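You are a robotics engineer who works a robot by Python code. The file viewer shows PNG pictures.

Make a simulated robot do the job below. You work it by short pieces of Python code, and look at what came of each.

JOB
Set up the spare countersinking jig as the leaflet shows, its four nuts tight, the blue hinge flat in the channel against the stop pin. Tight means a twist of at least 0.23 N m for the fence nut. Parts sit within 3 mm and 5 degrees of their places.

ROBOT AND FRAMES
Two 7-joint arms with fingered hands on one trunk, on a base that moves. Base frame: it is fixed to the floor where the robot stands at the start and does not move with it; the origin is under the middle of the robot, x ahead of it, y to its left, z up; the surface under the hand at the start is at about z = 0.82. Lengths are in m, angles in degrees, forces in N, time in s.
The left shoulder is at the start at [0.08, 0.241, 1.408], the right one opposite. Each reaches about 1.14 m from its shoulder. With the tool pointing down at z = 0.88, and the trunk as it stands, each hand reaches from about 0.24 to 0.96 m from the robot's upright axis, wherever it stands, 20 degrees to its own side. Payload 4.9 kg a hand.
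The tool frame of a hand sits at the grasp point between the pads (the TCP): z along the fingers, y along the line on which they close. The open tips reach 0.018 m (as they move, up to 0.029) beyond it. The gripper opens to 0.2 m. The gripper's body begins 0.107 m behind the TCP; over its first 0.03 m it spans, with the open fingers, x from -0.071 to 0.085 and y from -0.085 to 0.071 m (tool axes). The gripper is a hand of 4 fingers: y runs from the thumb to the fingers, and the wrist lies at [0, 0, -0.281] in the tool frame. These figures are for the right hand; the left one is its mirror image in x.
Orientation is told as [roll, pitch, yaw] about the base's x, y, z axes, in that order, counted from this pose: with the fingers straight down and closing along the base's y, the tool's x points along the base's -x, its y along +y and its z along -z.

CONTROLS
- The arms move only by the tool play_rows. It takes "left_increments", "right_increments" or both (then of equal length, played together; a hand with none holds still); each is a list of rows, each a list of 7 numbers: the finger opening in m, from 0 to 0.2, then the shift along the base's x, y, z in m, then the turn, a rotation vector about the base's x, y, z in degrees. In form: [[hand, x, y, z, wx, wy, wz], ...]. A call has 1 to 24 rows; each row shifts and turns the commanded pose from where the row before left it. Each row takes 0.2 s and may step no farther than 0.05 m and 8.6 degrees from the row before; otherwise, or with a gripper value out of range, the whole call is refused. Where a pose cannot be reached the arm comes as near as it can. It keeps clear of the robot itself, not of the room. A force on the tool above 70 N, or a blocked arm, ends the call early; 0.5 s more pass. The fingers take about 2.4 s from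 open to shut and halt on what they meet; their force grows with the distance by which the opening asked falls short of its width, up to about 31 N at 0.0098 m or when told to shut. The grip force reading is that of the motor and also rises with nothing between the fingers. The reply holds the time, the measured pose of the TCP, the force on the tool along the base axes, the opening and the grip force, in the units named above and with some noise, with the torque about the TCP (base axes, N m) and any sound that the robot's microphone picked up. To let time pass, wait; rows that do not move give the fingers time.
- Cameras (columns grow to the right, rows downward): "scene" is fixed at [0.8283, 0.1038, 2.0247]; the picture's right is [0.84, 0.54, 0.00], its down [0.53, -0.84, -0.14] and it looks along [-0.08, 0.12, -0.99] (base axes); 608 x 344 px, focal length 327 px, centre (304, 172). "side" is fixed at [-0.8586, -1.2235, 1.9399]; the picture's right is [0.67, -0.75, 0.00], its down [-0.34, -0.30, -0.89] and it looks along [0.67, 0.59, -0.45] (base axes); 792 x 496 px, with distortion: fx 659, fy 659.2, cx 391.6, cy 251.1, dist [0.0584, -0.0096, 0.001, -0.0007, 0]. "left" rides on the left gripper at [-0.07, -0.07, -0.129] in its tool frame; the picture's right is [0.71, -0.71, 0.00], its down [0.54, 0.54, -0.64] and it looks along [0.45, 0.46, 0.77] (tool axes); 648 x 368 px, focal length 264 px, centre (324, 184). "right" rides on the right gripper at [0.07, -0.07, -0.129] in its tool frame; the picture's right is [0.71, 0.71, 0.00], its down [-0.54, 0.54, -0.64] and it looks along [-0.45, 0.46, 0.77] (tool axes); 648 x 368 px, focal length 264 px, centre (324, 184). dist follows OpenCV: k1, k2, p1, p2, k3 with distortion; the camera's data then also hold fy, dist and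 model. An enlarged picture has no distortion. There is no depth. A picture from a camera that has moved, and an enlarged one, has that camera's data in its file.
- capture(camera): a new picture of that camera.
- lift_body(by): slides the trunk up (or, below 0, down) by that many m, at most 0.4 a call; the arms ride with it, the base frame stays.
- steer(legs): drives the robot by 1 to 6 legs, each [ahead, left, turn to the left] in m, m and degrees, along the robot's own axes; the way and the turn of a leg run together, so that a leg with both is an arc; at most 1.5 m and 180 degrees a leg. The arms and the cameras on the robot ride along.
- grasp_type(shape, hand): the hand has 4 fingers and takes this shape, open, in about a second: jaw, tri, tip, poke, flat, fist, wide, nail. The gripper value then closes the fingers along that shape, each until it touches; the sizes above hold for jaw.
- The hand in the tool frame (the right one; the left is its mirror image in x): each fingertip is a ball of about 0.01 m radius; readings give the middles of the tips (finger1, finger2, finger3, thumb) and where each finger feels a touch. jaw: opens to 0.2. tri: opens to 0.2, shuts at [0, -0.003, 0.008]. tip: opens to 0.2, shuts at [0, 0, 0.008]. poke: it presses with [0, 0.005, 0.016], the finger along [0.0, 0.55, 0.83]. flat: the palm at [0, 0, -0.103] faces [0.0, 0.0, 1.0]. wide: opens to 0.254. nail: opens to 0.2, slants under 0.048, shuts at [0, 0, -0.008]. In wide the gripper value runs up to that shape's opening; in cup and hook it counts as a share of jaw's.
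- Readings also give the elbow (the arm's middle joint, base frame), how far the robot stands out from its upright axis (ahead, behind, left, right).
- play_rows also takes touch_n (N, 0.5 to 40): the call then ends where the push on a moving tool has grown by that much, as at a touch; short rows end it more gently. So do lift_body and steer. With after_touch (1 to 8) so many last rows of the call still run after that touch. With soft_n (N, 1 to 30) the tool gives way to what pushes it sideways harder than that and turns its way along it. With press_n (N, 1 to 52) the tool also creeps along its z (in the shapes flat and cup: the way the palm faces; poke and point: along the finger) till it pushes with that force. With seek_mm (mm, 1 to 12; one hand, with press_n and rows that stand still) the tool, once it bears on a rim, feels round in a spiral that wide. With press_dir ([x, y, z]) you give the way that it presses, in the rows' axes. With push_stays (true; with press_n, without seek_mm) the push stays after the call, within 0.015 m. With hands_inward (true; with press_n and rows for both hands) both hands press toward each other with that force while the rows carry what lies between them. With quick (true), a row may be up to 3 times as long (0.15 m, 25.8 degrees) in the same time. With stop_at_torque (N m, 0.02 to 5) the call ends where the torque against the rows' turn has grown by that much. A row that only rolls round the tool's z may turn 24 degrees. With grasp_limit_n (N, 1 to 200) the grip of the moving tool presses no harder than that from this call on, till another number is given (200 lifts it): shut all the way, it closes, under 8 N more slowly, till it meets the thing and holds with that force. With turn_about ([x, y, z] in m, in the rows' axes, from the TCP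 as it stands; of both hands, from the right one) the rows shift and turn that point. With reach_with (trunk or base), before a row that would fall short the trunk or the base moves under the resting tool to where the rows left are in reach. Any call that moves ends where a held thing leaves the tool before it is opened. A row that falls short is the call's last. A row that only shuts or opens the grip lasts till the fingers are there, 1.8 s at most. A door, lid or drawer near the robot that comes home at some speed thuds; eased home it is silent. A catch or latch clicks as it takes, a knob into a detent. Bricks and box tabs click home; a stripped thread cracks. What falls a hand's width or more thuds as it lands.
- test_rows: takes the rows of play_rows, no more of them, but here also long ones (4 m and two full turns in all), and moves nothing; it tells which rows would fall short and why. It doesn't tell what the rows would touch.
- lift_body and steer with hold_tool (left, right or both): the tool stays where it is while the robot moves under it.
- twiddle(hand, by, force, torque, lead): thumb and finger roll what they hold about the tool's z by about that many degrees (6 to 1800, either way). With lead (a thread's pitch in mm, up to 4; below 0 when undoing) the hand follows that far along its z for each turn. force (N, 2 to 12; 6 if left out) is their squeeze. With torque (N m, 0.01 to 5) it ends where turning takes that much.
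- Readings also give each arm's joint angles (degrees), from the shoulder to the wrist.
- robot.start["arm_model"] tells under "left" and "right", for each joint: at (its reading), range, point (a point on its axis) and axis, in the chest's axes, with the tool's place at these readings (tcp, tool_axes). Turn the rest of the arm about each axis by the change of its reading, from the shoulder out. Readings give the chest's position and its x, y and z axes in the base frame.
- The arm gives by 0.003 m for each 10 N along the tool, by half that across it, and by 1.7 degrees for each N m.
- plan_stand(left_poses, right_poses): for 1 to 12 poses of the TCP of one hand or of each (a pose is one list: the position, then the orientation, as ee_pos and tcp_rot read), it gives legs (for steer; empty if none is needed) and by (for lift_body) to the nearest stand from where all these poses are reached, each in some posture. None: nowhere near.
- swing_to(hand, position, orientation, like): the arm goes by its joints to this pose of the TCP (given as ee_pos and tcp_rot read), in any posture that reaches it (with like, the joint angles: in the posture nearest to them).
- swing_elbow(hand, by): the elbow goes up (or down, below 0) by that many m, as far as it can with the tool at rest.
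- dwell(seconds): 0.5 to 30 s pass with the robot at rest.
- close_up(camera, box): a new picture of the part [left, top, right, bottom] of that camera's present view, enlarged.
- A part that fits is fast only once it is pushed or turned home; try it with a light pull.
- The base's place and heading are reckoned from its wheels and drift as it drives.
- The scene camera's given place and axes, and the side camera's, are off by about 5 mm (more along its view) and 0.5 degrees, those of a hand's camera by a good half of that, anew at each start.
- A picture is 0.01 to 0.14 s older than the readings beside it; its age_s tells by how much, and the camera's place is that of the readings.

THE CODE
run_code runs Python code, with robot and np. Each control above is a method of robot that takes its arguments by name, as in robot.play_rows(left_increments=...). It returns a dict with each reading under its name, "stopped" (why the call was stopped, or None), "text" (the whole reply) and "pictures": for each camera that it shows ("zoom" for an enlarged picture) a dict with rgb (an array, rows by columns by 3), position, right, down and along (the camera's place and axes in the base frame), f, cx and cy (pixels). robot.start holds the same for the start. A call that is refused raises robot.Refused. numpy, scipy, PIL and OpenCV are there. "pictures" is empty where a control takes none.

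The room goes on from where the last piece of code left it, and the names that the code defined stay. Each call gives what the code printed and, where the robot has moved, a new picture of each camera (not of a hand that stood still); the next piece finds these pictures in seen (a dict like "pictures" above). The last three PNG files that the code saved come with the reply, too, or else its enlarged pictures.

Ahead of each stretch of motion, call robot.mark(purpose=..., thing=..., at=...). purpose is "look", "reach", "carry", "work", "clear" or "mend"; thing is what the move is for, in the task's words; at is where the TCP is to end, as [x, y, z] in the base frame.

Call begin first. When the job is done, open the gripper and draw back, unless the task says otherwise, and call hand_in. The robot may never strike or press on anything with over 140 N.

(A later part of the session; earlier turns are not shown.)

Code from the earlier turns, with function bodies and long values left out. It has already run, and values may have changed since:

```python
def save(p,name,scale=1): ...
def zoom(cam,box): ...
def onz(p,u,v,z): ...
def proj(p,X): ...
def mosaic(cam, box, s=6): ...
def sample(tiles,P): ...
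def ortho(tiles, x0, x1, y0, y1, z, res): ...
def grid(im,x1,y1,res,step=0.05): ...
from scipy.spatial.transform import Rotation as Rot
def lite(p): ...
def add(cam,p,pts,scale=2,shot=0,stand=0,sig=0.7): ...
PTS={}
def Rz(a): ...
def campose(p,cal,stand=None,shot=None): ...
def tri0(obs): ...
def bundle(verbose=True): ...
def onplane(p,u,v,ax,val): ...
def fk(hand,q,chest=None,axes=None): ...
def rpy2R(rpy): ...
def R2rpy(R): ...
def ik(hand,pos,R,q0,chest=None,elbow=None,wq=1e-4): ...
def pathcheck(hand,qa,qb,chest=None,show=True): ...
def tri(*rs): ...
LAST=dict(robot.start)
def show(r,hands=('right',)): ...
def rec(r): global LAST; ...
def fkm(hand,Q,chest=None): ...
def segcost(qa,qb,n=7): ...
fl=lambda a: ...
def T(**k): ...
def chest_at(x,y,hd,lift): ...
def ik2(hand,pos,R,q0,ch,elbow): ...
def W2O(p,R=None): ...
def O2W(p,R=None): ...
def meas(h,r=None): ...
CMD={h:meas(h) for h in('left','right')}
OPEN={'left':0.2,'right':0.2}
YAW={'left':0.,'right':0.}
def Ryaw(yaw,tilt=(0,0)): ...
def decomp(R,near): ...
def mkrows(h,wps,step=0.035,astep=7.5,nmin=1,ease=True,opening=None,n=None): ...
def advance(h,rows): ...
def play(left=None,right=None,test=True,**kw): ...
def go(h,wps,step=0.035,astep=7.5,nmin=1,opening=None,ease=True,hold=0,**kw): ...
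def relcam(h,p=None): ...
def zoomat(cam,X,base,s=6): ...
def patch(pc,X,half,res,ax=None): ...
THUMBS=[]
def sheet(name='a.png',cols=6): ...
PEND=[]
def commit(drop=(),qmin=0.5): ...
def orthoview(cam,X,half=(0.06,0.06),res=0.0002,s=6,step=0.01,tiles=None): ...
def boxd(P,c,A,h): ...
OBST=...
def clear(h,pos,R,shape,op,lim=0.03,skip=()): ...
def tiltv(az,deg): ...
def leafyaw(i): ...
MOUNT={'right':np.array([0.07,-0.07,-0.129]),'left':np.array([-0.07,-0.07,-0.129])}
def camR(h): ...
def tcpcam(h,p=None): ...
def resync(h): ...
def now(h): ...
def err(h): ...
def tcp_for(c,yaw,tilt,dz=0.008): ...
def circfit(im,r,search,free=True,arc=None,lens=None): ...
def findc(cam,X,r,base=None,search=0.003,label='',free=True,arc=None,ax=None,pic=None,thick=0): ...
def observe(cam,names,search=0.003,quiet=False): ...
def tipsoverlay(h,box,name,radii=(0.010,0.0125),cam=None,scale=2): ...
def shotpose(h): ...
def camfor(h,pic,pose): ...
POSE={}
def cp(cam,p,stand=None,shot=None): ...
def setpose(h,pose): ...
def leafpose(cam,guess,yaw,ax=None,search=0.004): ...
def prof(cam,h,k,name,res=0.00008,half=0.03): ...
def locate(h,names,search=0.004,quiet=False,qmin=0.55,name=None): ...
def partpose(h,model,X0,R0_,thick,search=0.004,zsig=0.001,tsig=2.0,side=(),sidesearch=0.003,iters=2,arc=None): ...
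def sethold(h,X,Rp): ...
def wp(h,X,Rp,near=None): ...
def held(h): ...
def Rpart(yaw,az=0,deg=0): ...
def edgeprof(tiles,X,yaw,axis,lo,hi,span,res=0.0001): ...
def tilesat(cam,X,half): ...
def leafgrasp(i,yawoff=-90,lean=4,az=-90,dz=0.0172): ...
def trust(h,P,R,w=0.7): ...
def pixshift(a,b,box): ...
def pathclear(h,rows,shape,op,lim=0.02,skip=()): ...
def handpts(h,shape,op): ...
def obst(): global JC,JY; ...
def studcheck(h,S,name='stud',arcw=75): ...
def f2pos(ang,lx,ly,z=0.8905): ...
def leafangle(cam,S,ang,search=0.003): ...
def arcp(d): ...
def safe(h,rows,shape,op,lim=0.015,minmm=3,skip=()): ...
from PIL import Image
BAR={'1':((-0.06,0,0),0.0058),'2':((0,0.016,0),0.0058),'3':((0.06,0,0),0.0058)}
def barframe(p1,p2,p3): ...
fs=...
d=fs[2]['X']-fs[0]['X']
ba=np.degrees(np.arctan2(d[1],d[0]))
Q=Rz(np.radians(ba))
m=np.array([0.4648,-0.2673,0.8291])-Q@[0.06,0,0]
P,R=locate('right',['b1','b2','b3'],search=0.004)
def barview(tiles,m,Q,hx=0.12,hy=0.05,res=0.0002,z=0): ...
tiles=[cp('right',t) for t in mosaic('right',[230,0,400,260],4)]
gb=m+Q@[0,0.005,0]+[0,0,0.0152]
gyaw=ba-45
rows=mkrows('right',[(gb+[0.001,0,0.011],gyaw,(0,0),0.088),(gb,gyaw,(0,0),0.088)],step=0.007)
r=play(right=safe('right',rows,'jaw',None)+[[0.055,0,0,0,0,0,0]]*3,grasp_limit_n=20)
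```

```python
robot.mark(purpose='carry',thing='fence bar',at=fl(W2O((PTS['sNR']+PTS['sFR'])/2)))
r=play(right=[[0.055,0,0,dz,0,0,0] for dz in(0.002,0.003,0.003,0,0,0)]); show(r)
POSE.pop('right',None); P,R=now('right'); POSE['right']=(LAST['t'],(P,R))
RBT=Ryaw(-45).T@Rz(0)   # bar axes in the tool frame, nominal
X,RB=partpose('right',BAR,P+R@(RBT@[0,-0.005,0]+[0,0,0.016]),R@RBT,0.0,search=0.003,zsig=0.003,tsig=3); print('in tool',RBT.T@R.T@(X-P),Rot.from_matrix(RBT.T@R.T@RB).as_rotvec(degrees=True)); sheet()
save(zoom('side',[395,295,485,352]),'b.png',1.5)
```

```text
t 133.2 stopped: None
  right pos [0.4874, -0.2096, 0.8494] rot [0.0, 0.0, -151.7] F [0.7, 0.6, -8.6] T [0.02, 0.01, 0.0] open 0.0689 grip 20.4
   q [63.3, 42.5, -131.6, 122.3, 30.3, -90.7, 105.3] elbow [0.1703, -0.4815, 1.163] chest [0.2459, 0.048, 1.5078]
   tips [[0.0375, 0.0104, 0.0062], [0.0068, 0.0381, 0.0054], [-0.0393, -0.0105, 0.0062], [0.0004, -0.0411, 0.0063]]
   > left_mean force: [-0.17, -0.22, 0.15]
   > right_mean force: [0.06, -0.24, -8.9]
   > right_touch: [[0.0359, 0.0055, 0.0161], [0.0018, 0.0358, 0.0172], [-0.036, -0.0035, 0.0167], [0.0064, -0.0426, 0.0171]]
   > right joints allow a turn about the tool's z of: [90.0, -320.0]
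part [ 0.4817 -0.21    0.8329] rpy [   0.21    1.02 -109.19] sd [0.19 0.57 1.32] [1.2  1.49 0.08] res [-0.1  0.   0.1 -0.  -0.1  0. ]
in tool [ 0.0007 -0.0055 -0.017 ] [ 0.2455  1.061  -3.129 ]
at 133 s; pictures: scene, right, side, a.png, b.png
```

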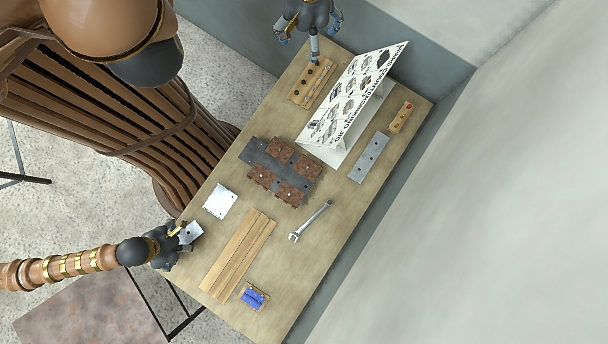

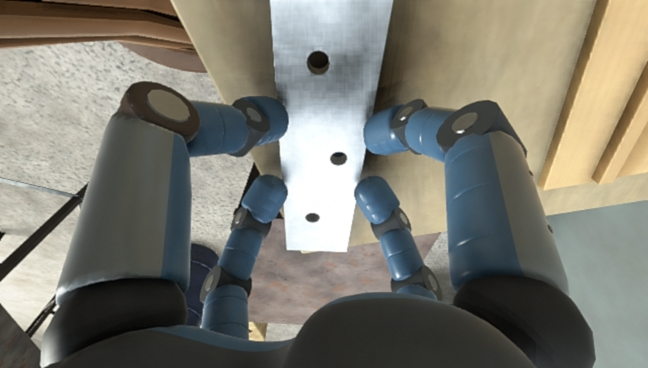

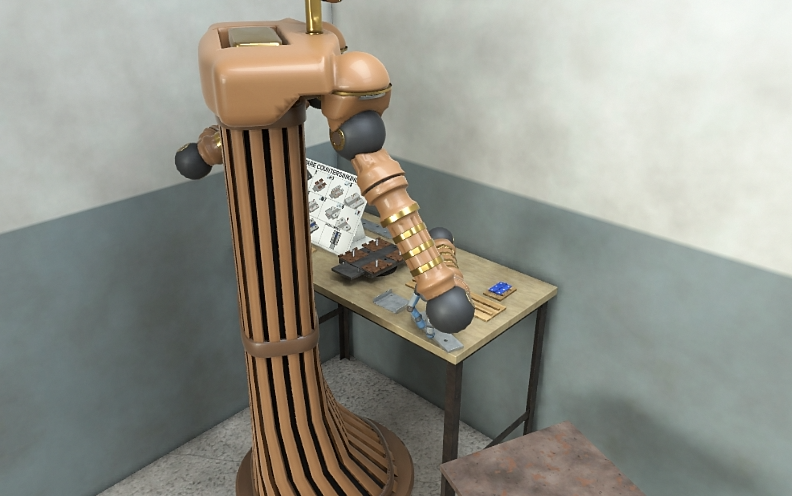

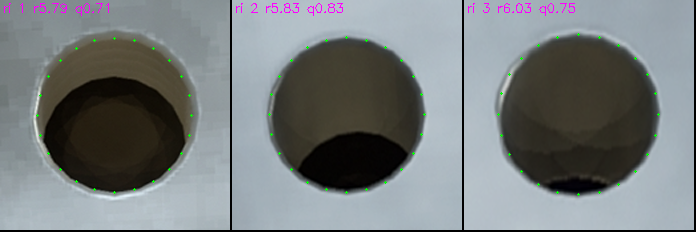

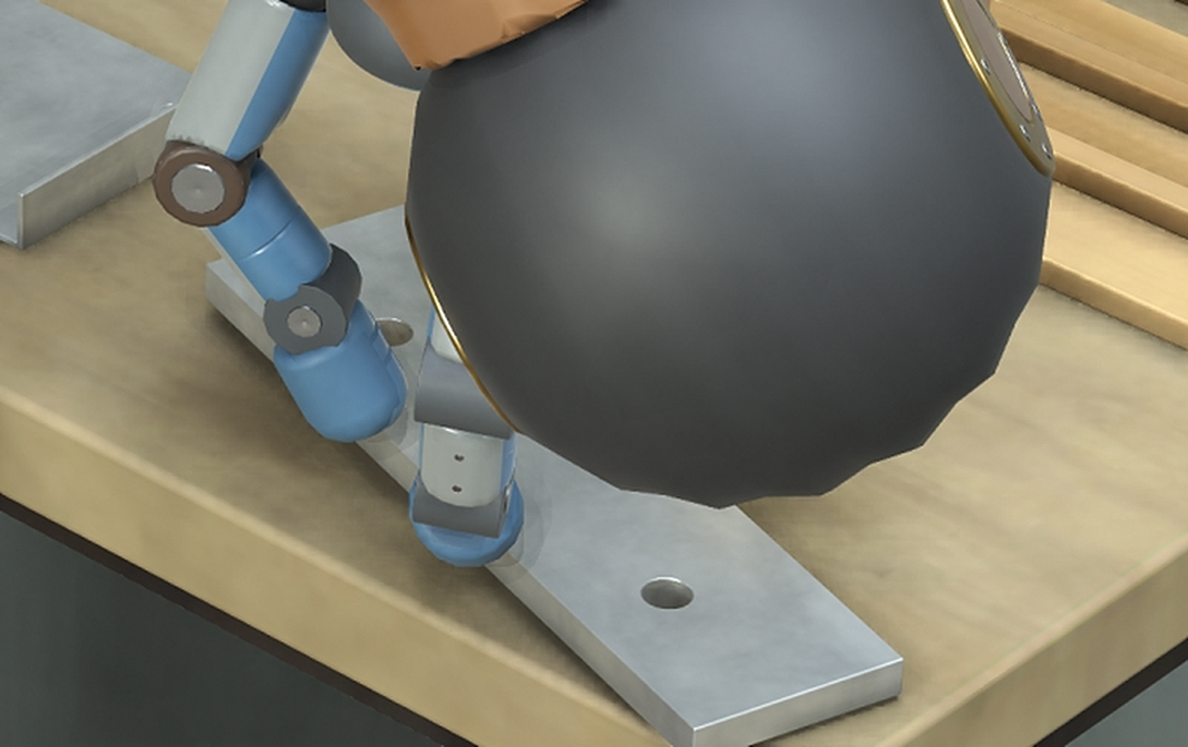

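```python
sethold('right',X,RB)
def inhand(h,model,search=0.002):
    "holes in the tool frame, on the plane of the held part (for creep checks)"
    POSE.pop(h,None); P,R=now(h); POSE[h]=(LAST['t'],(P,R)); X,Rp=held(h); base=robot.capture(camera=h)['pictures'][h]; out=[]
    for k,(d,rr) in model.items():
        f=findc(h,X+Rp@d,rr,base,search,k,ax=(Rp[:,0],Rp[:,1])); out.append(Rp.T@(f['X']-X))
    return np.array(out)[:,:2]*1000
i0=inhand('right',BAR); print(i0)
p0=O2W(CMD['right'][0])
rows=mkrows('right',[(p0+[0.055,0.025,0.003],gyaw+10,(0,0))],step=0.012,astep=3)
r=play(right=safe('right',rows,'jaw',0.07)); show(r)
i1=inhand('right',BAR); print(i1-i0); sheet()
```

```text
[[-60.0057   0.0081]
 [  0.0117  15.9584]
 [ 59.9936   0.032 ]]
clearance {('table', 'tip'): (12.6, 0)}
t 135.2 stopped: stopped in row 7 (right hand): the held thing left the tool; the commanded pose is now the measured one
  right pos [0.5376, -0.1872, 0.8593] rot [0.0, -0.2, -142.1] F [0.9, -0.6, 1.1] T [0.01, 0.01, -0.04] open 0.0519 grip 19.7
   q [52.4, 39.9, -121.9, 117.5, 33.2, -93.2, 97.1] elbow [0.2266, -0.4628, 1.1519] chest [0.2457, 0.0485, 1.5074]
   tips [[0.0237, -0.0001, 0.003], [0.0001, 0.025, 0.0029], [-0.0257, 0.0001, 0.0027], [0.0001, -0.0302, 0.0045]]
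   > right joints allow a turn about the tool's z of: [100.0, -320.0]
   > stopped in row 7 (right hand): the held thing left the tool; the commanded pose is now the measured one
[[ 1.2289 -0.7494]
 [-1.9275 -1.8034]
 [ 1.262   2.138 ]]
at 135 s; pictures: scene, right, side, a.png
```

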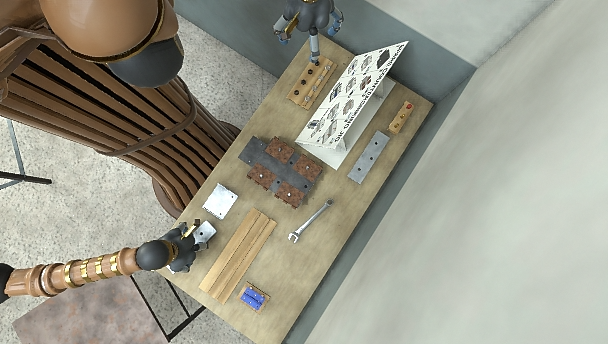

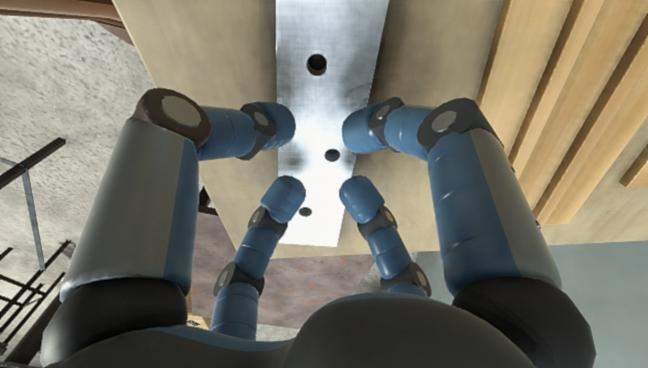

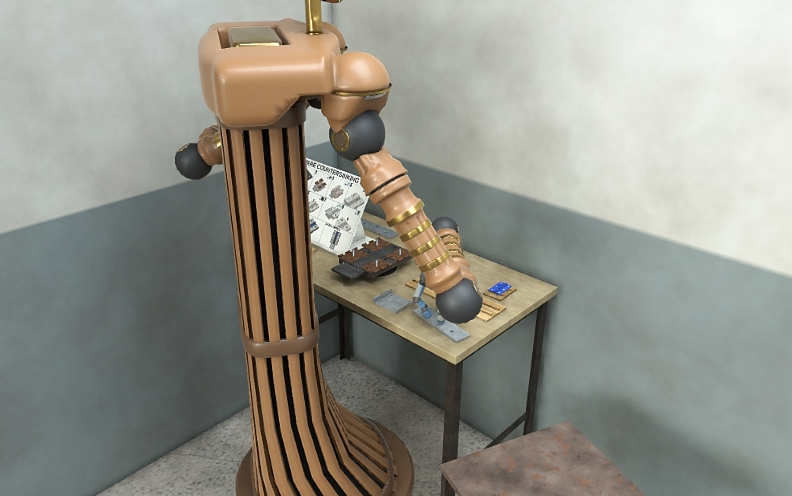

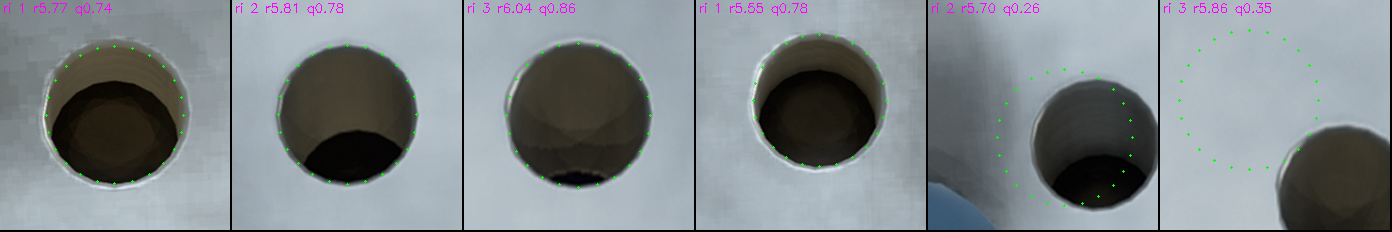

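```python
THUMBS.clear(); POSE.pop('right',None)
def findbar(h,uvs,z=0.8291,names=('b1','b2','b3')):
    base=robot.capture(camera=h)['pictures'][h]; pc=cp(h,base)
    fs=[findc(h,onz(pc,u,v,z),0.0058,base,0.004,n) for (u,v),n in zip(uvs,names)]
    d=fs[2]['X']-fs[0]['X']; a=np.degrees(np.arctan2(d[1],d[0])); Q=Rz(np.radians(a))
    m=np.mean([f['X']-Q@BAR[k][0] for f,k in zip(fs,'123')],0); print('bar',m,a,np.linalg.norm(d),[round(f['q'],2) for f in fs]); return m,a,Q
m,ba,Q=findbar('right',((317,64),(332,155),(305,212)))
bs=robot.capture(camera='side')['pictures']['side']; f=findc('side',m+Q@[0.06,0,0],0.0058,bs,0.004,'b3'); print(f['X']-(m+Q@[0.06,0,0]),f['q'])
sheet(); print(now('right')[0],O2W(CMD['right'][0]))
Image.fromarray(orthoview('scene',np.array([0.53,-0.10,0.8194]),half=(0.12,0.26),res=0.0005,s=6,step=0.02)).save('b.png')
save(zoom('side',[365,280,480,352]),'c.png',1.5)
```

```text
bar [ 0.529  -0.1917  0.8291] -102.51286722370018 0.12053617803207212 [0.69, 0.78, 0.85]
[0.0003 0.0006 0.    ] 0.8888888888888888
[ 0.5389 -0.1872  0.8587] [ 0.5389 -0.1872  0.8587]
at 135 s; pictures: a.png, b.png, c.png
```

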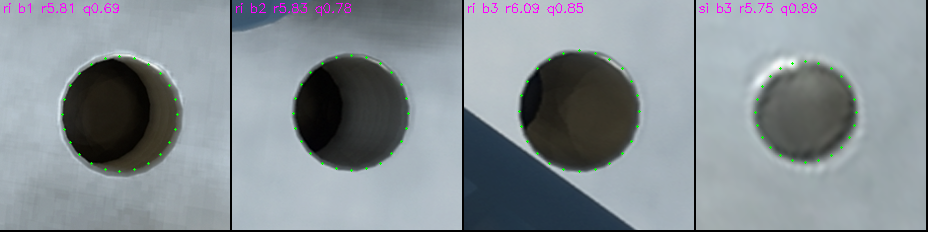

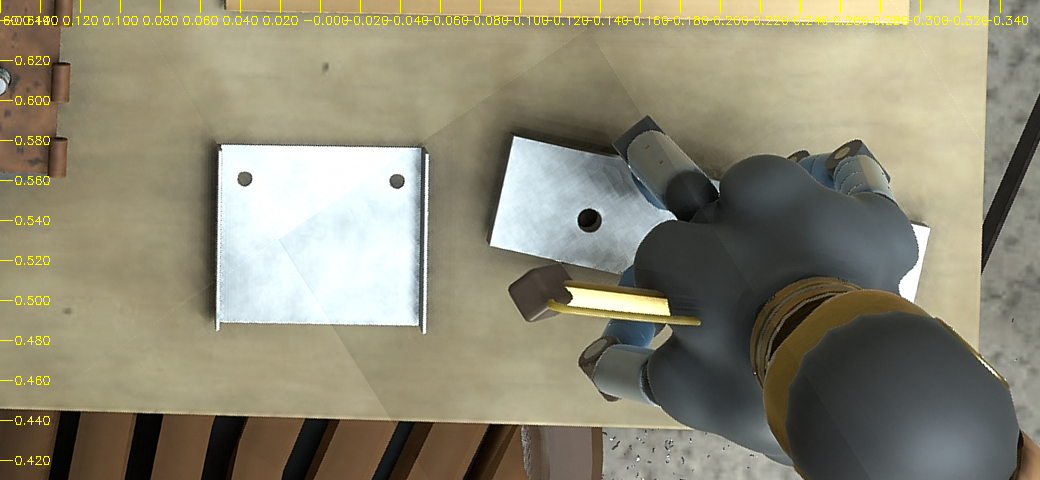

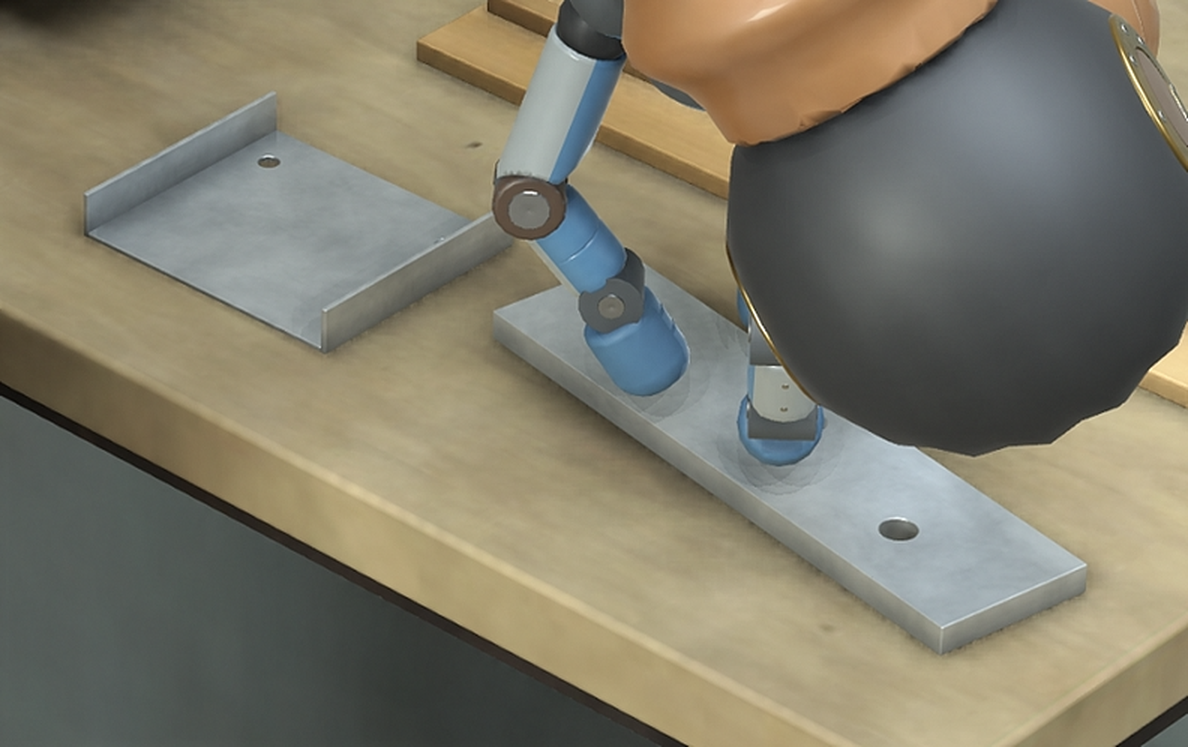

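```python
for n,k in(('b1','1'),('b2','2'),('b3','3')): PTS[n]=m+Q@BAR[k][0]
OBST['tray']=(np.array([0.533,0.0,0.828]),Rz(np.radians(-1)),np.array([0.045,0.051,0.0085]))
cb=m+Q@[0,0.005,0]
robot.mark(purpose='mend',thing='fence bar (grip it square with the nails)',at=fl(W2O(cb+[0,0,0.008])))
OPEN['right']=0.055
r=go('right',[(cb+[0.002,0.002,0.042],-128,(0,0),0.09)],step=0.012,astep=6)
r=rec(robot.grasp_type(shape='nail',hand='right')); OPEN['right']=r['right_opening']; print(r['right_opening'],r['right_fingertips'])
r=go('right',[(cb+[0,0,0.040],-110,tiltv(ba,2),0.085)],nmin=7,ease=False); print(r['right_opening'],r['right_fingertips'])
r=go('right',[(cb+[0,0,0.037],-104,tiltv(ba,3),0.068)],nmin=2,ease=False); print(r['right_opening'],r['right_fingertips'])
r=go('right',[(cb+[0,0,0.033],ba,tiltv(ba,3),0.058)],nmin=2,ease=False); show(r)
```

```text
0.1928 [[0.1416, 0.0006, -0.0098], [0.0001, 0.1094, 0.0085], [-0.141, -0.0001, -0.0094], [-0.0001, -0.1088, 0.0098]]
0.0957 [[0.146, -0.0004, -0.0128], [-0.0006, 0.0535, 0.0083], [-0.1459, 0.0, -0.0132], [-0.0002, -0.0625, 0.0079]]
0.069 [[0.1448, 0.0001, -0.0123], [-0.0002, 0.0398, 0.005], [-0.145, 0.0, -0.0116], [-0.0003, -0.0441, 0.0071]]
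t 141.4 stopped: None
  right pos [0.5339, -0.193, 0.8603] rot [0.0, 2.8, -103.0] F [0.0, 0.2, -0.1] T [0.04, -0.05, 0.0] open 0.0605 grip 2.9
   q [47.0, 50.8, -125.0, 119.1, 40.6, -82.7, 66.2] elbow [0.2604, -0.5167, 1.2064] chest [0.2474, 0.0487, 1.5095]
   tips [[0.1435, 0.0003, -0.0107], [-0.0006, 0.0337, -0.0011], [-0.1432, 0.0005, -0.0108], [0.0, -0.0355, 0.0002]]
   > right joints allow a turn about the tool's z of: [140.0, -280.0]
at 141 s; pictures: scene, right, side
```

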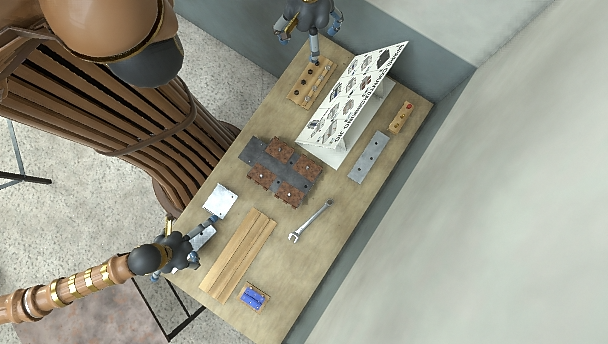

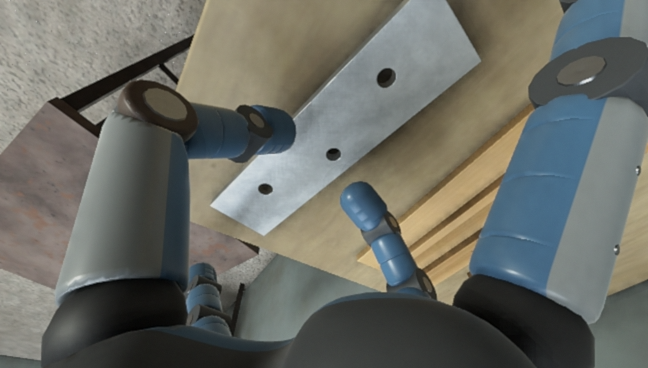

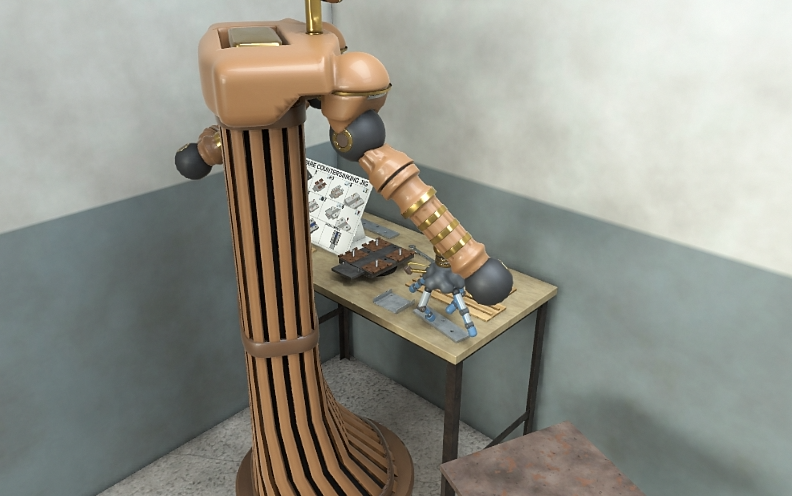

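```python
def toolpt(u,v,xpl,h='right'):
    d=camR(h)@np.array([(u-324)/264,(v-184)/264,1.]); o=np.array(MOUNT[h]); return o+d*(xpl-o[0])/d[0]
for xp in(0.010,0.012,0.014):
    print('x',xp)
    for nm,pip,dip,ball in(('tip .060',(173.5,108),(256.5,114),(-0.0399,0.0081)),('tip .078',(156,101),(237,104),(-0.049,0.0085)),('tip .094',(139,99),(230,95),(-0.0572,0.0082)),('nail now',(155,101),(254,122),(-0.0355,0.0002))):
        a=toolpt(*pip,xp)[1:]; b=toolpt(*dip,xp)[1:]; c=np.array(ball)
        print(' ',nm,'pip',(a*1000).round(1),'dip',(b*1000).round(1),'len',round(np.linalg.norm(b-a)*1000,1),round(np.linalg.norm(c-b)*1000,1),'slants',np.degrees(np.arctan2(*(b-a))).round(1),np.degrees(np.arctan2(*(c-b))).round(1))
save(zoom('right',[110,70,326,193]),'a.png',2)
save(zoom('side',[400,275,490,345]),'b.png',1.5)
```

```text
x 0.01
  tip .060 pip [-78.8 -47.8] dip [-54.  -14.9] len 41.2 27.0 slants 37.0 31.5
  tip .078 pip [-83.4 -50. ] dip [-63.3 -19. ] len 36.9 31.0 slants 33.0 27.5
  tip .094 pip [-86.5 -53.8] dip [-67.6 -16.6] len 41.8 26.8 slants 27.0 22.7
  nail now pip [-83.6 -50.3] dip [-53.6 -22.3] len 41.1 28.8 slants 46.9 38.8
x 0.012
  tip .060 pip [-78.5 -50.5] dip [-54.5 -18.7] len 39.8 30.5 slants 37.0 28.7
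  tip .078 pip [-83.  -52.6] dip [-63.5 -22.7] len 35.7 34.4 slants 33.0 25.0
  tip .094 pip [-86.  -56.3] dip [-67.6 -20.3] len 40.4 30.4 slants 27.0 20.1
  nail now pip [-83.1 -52.9] dip [-54.1 -25.8] len 39.7 32.0 slants 46.9 35.6
x 0.014
  tip .060 pip [-78.2 -53.2] dip [-55.1 -22.5] len 38.5 34.1 slants 37.0 26.4
  tip .078 pip [-82.5 -55.3] dip [-63.7 -26.3] len 34.5 37.8 slants 33.0 22.9
  tip .094 pip [-85.4 -58.9] dip [-67.7 -24.1] len 39.0 33.9 slants 27.0 18.1
  nail now pip [-82.7 -55.5] dip [-54.7 -29.4] len 38.3 35.2 slants 46.9 33.0
at 141 s; pictures: a.png, b.png
```

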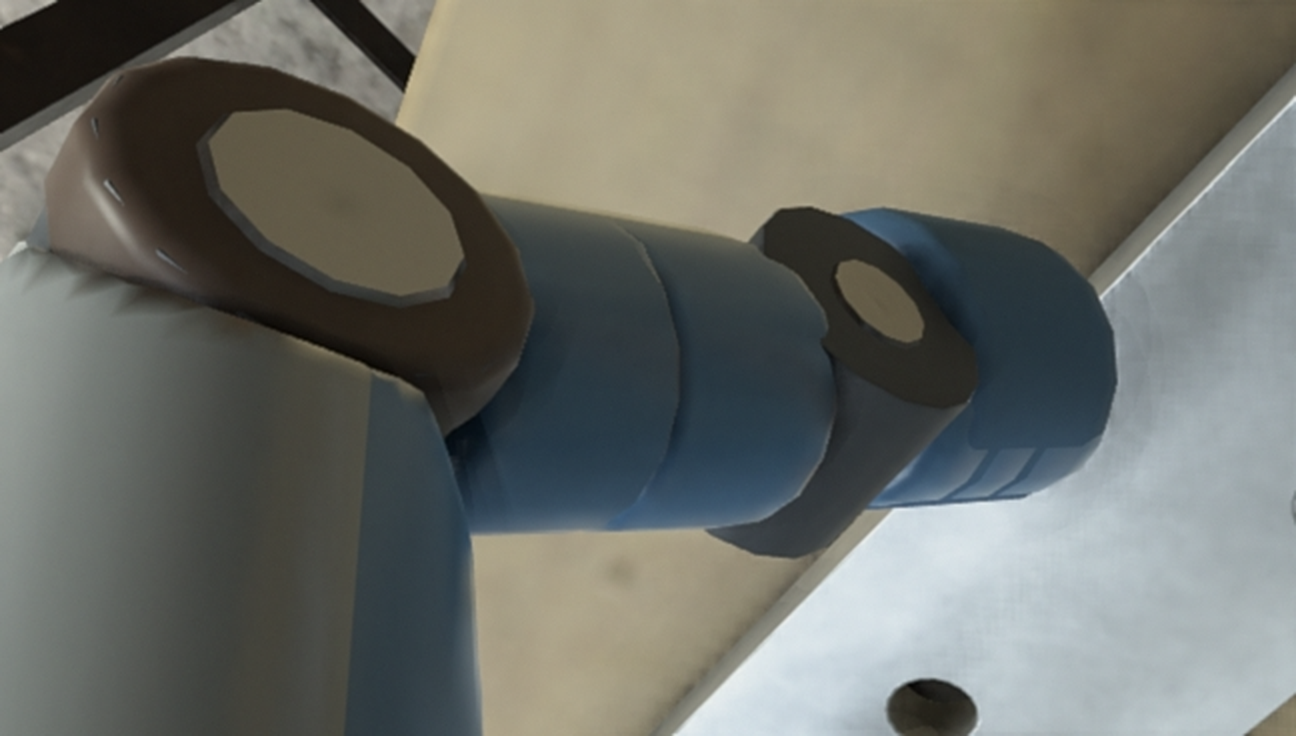

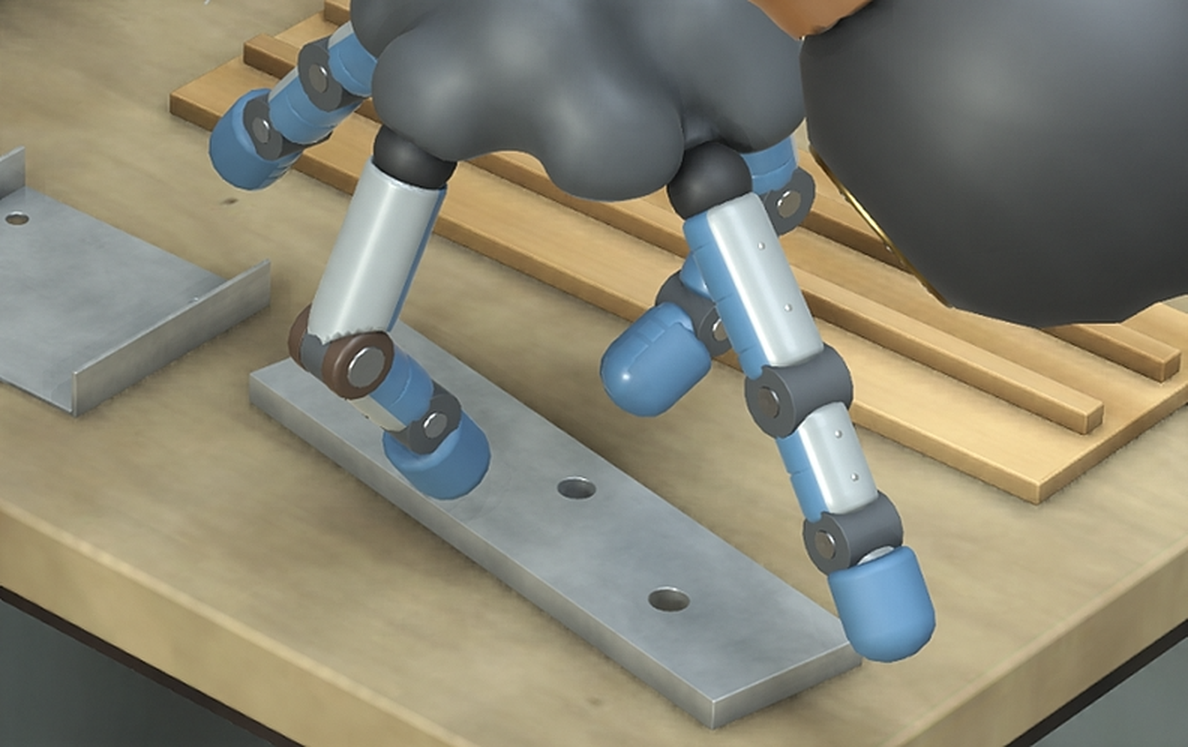

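```python
r=go('right',[(cb+[0,0,0.024],ba,tiltv(ba,3),0.047)],nmin=2,ease=False,hold=1); show(r)
save(zoom('right',[110,70,326,193]),'a.png',2)
save(zoom('side',[400,275,490,345]),'b.png',1.5)
save(zoom('right',[280,130,442,222]),'c.png',2)
```

```text
t 142.5 stopped: None
  right pos [0.5322, -0.1931, 0.8524] rot [0.0, 2.8, -103.0] F [0.1, 0.0, -0.3] T [0.02, -0.01, -0.02] open 0.0469 grip 0.1
   q [47.1, 50.5, -125.6, 118.0, 40.1, -81.8, 65.9] elbow [0.2615, -0.5182, 1.2063] chest [0.2474, 0.0487, 1.5095]
   tips [[0.1474, -0.0002, -0.0145], [-0.0003, 0.0329, -0.0065], [-0.1449, 0.0005, -0.0131], [0.0005, -0.0334, -0.0078]]
   > right joints allow a turn about the tool's z of: [140.0, -280.0]
at 142 s; pictures: scene, right, side, a.png, b.png, c.png
```

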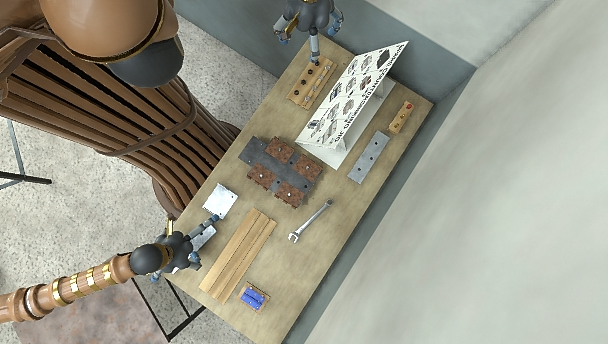

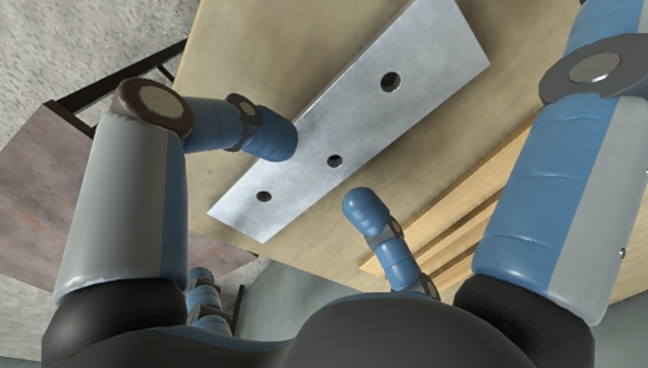

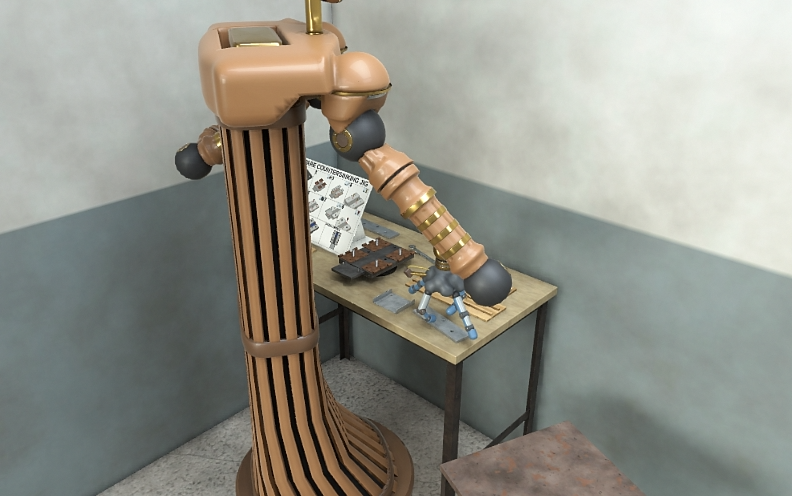

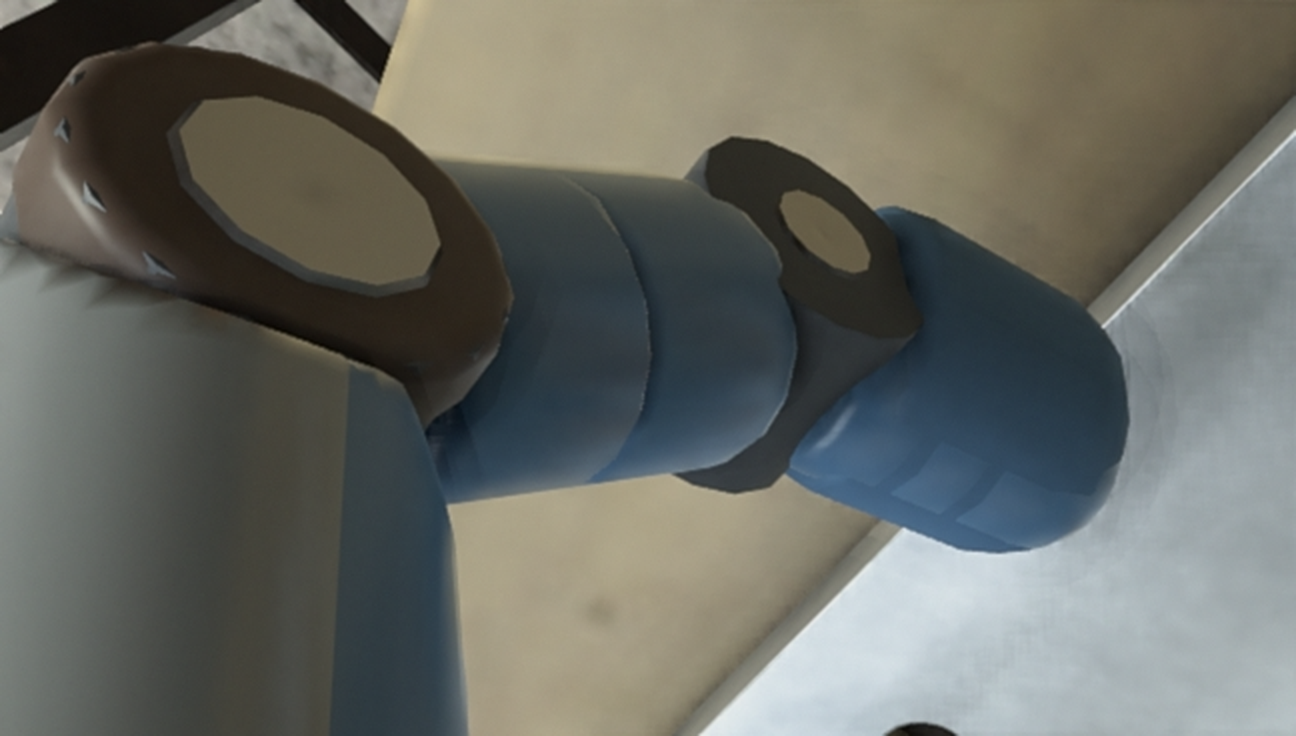

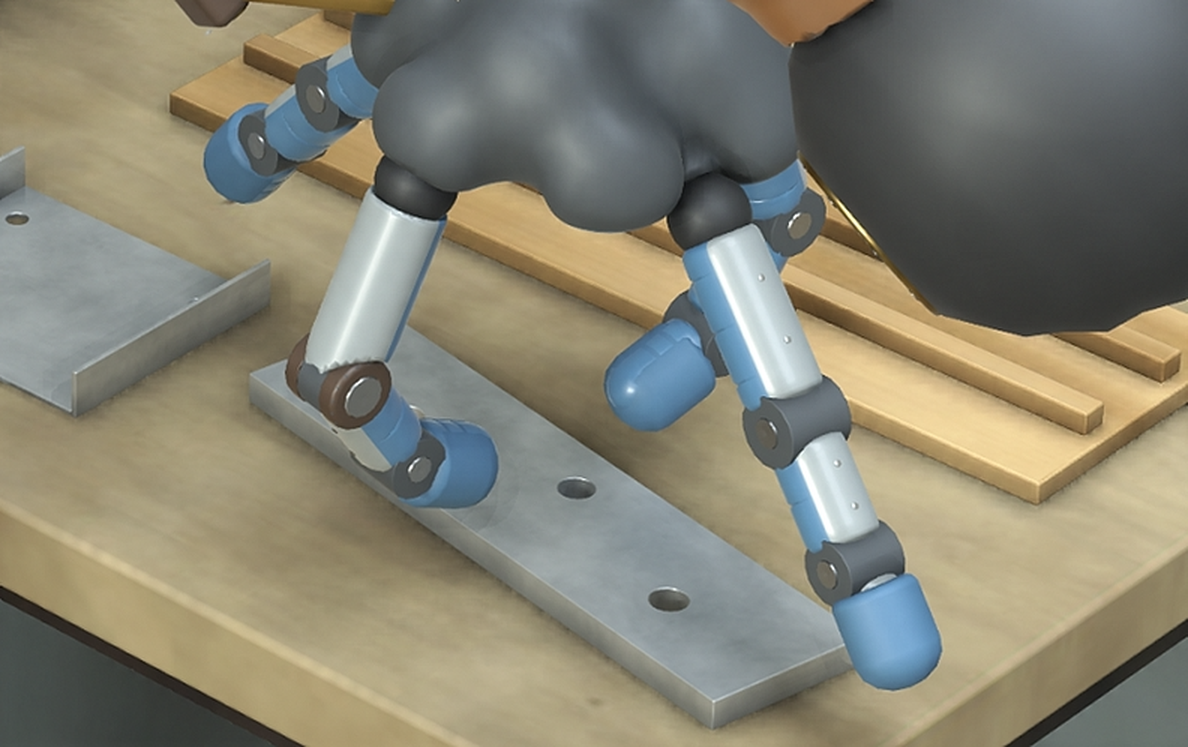

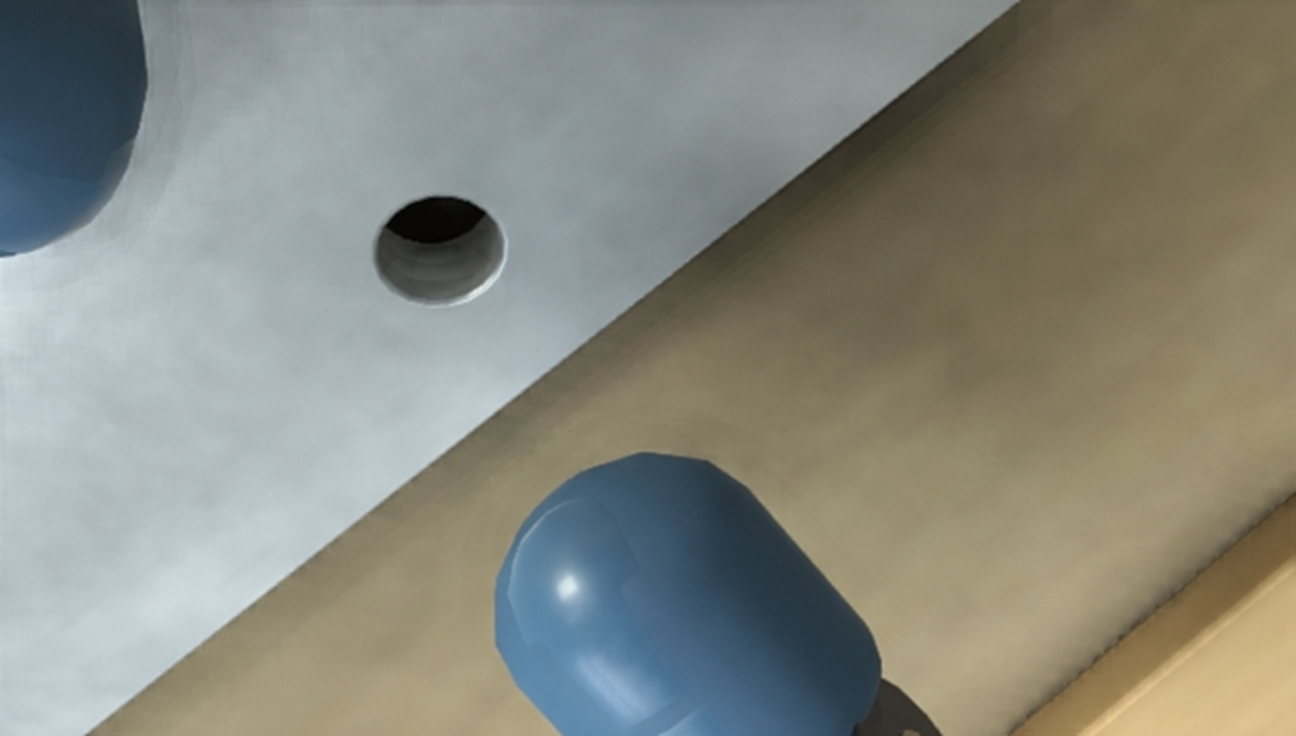

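```python
THUMBS.clear()
P,R=locate('right',['b1','b2','b3']); PEND.clear(); sheet()
trust('right',P,R,0.9)
tlb=tiltv(ba,3)
g1=tcp_for(cb+[0,0,0.016],ba,tlb,0.0); g2=tcp_for(cb+[0,0,-0.004],ba,tlb,0.0)
r=go('right',[(g1,ba,tlb,0.055)],nmin=2,ease=False,hold=1); show(r)
rows=mkrows('right',[(g2,ba,tlb,0.055)],step=0.003,ease=False)
r=play(right=rows,touch_n=3); show(r)
```

```text
locate [('b1', 0.75), ('b2', 0.76), ('b3', 0.56)] P [ 0.533  -0.194   0.8524] -cmd [-0.88 -1.22 -0.74] shot [-0.63  0.04  0.03] sd [0.22 0.21 0.3 ] res [ 0.4  0.7  0.1 -1.1 -0.6  0.2]
t 143.2 stopped: None
  right pos [0.5344, -0.1922, 0.8439] rot [-0.1, 2.8, -103.0] F [-0.8, 0.2, 0.5] T [0.03, 0.01, -0.01] open 0.0528 grip 0.1
   q [46.8, 50.0, -125.9, 116.9, 39.7, -81.1, 65.6] elbow [0.2644, -0.5137, 1.2026] chest [0.2474, 0.0488, 1.5095]
   tips [[0.1457, -0.0005, -0.0137], [0.0003, 0.0369, -0.0027], [-0.146, -0.0011, -0.0121], [-0.0003, -0.0371, -0.0028]]
   > right joints allow a turn about the tool's z of: [140.0, -280.0]
t 145.3 stopped: stopped in row 7 (right hand): the force on the tool changed by as much as was asked; the commanded pose now lies on the row's line, as far along as the tool got
  right pos [0.5334, -0.1925, 0.8272] rot [0.0, 2.8, -103.0] F [0.4, 0.4, 0.4] T [-0.02, 0.01, -0.04] open 0.0548 grip 0.1
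   q [46.5, 49.7, -127.1, 114.9, 39.0, -79.1, 65.5] elbow [0.2662, -0.5115, 1.1999] chest [0.2475, 0.0488, 1.5098]
   tips [[0.1457, -0.0005, -0.0137], [0.0001, 0.0395, -0.0027], [-0.146, -0.0011, -0.0121], [0.0012, -0.0373, -0.0041]]
   > right_touch: [-, [-0.0027, 0.0308, 0.0027], -, -]
   > right joints allow a turn about the tool's z of: [140.0, -270.0]
   > stopped in row 7 (right hand): the force on the tool changed by as much as was asked; the commanded pose now lies on the row's line, as far along as the tool got
at 145 s; pictures: scene, right, side, a.png
```

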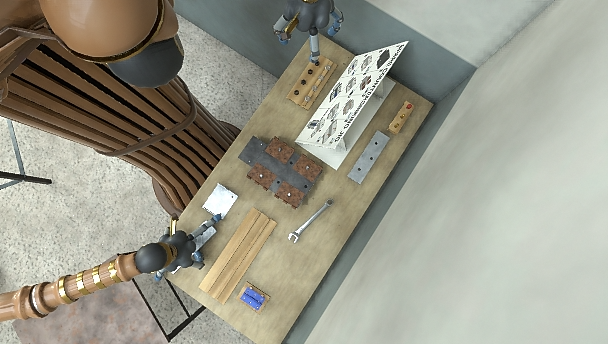

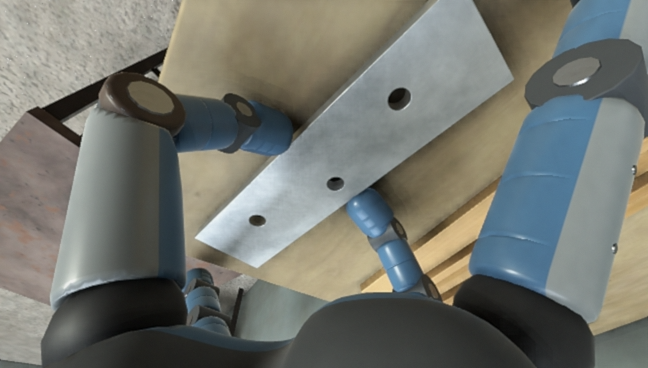

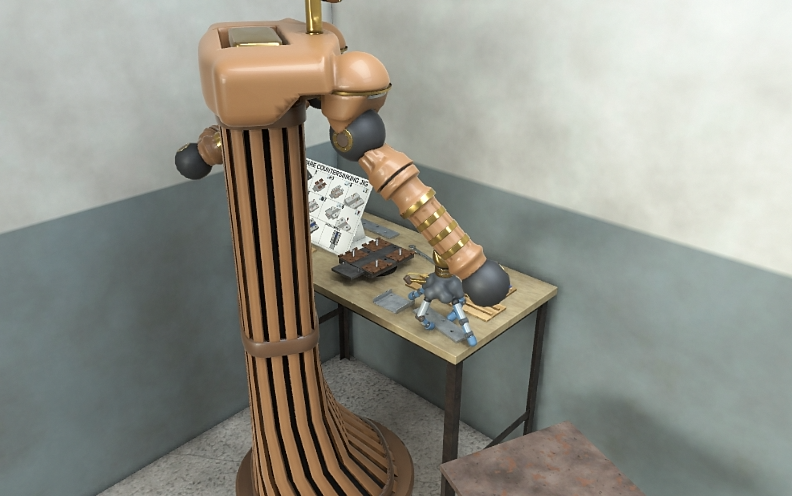

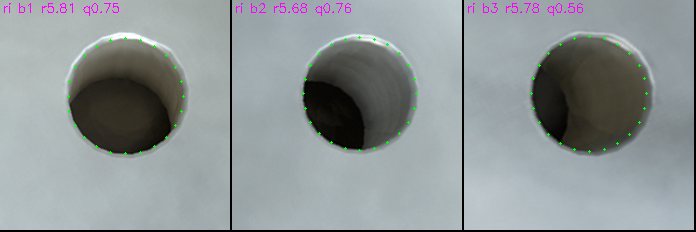

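```python
r=play(right=[[0.035,0,0,0,0,0,0]]*4,grasp_limit_n=25); show(r)
save(zoom('side',[400,285,490,350]),'b.png',1.5)
```

```text
t 146.6 stopped: None
  right pos [0.5359, -0.1919, 0.83] rot [0.0, 2.7, -103.1] F [0.6, -0.8, 8.4] T [-0.06, 0.01, 0.02] open 0.0516 grip 9.4
   q [46.4, 49.7, -126.8, 115.1, 39.1, -79.5, 65.6] elbow [0.2638, -0.5102, 1.2036] chest [0.2473, 0.0492, 1.51]
   tips [[0.1331, -0.0001, -0.0029], [-0.0005, 0.033, -0.0061], [-0.1325, 0.0, -0.0038], [0.0003, -0.0333, -0.0049]]
   > left_mean force: [0.02, 0.3, -0.14]
   > right_mean force: [1.11, -0.21, 3.5]
   > right_touch: [[0.1447, -0.0036, 0.0011], [-0.0001, 0.0277, 0.0017], [-0.1342, -0.0008, 0.0041], [0.0, -0.0276, 0.0021]]
   > right joints allow a turn about the tool's z of: [140.0, -270.0]
at 147 s; pictures: scene, right, side, b.png
```

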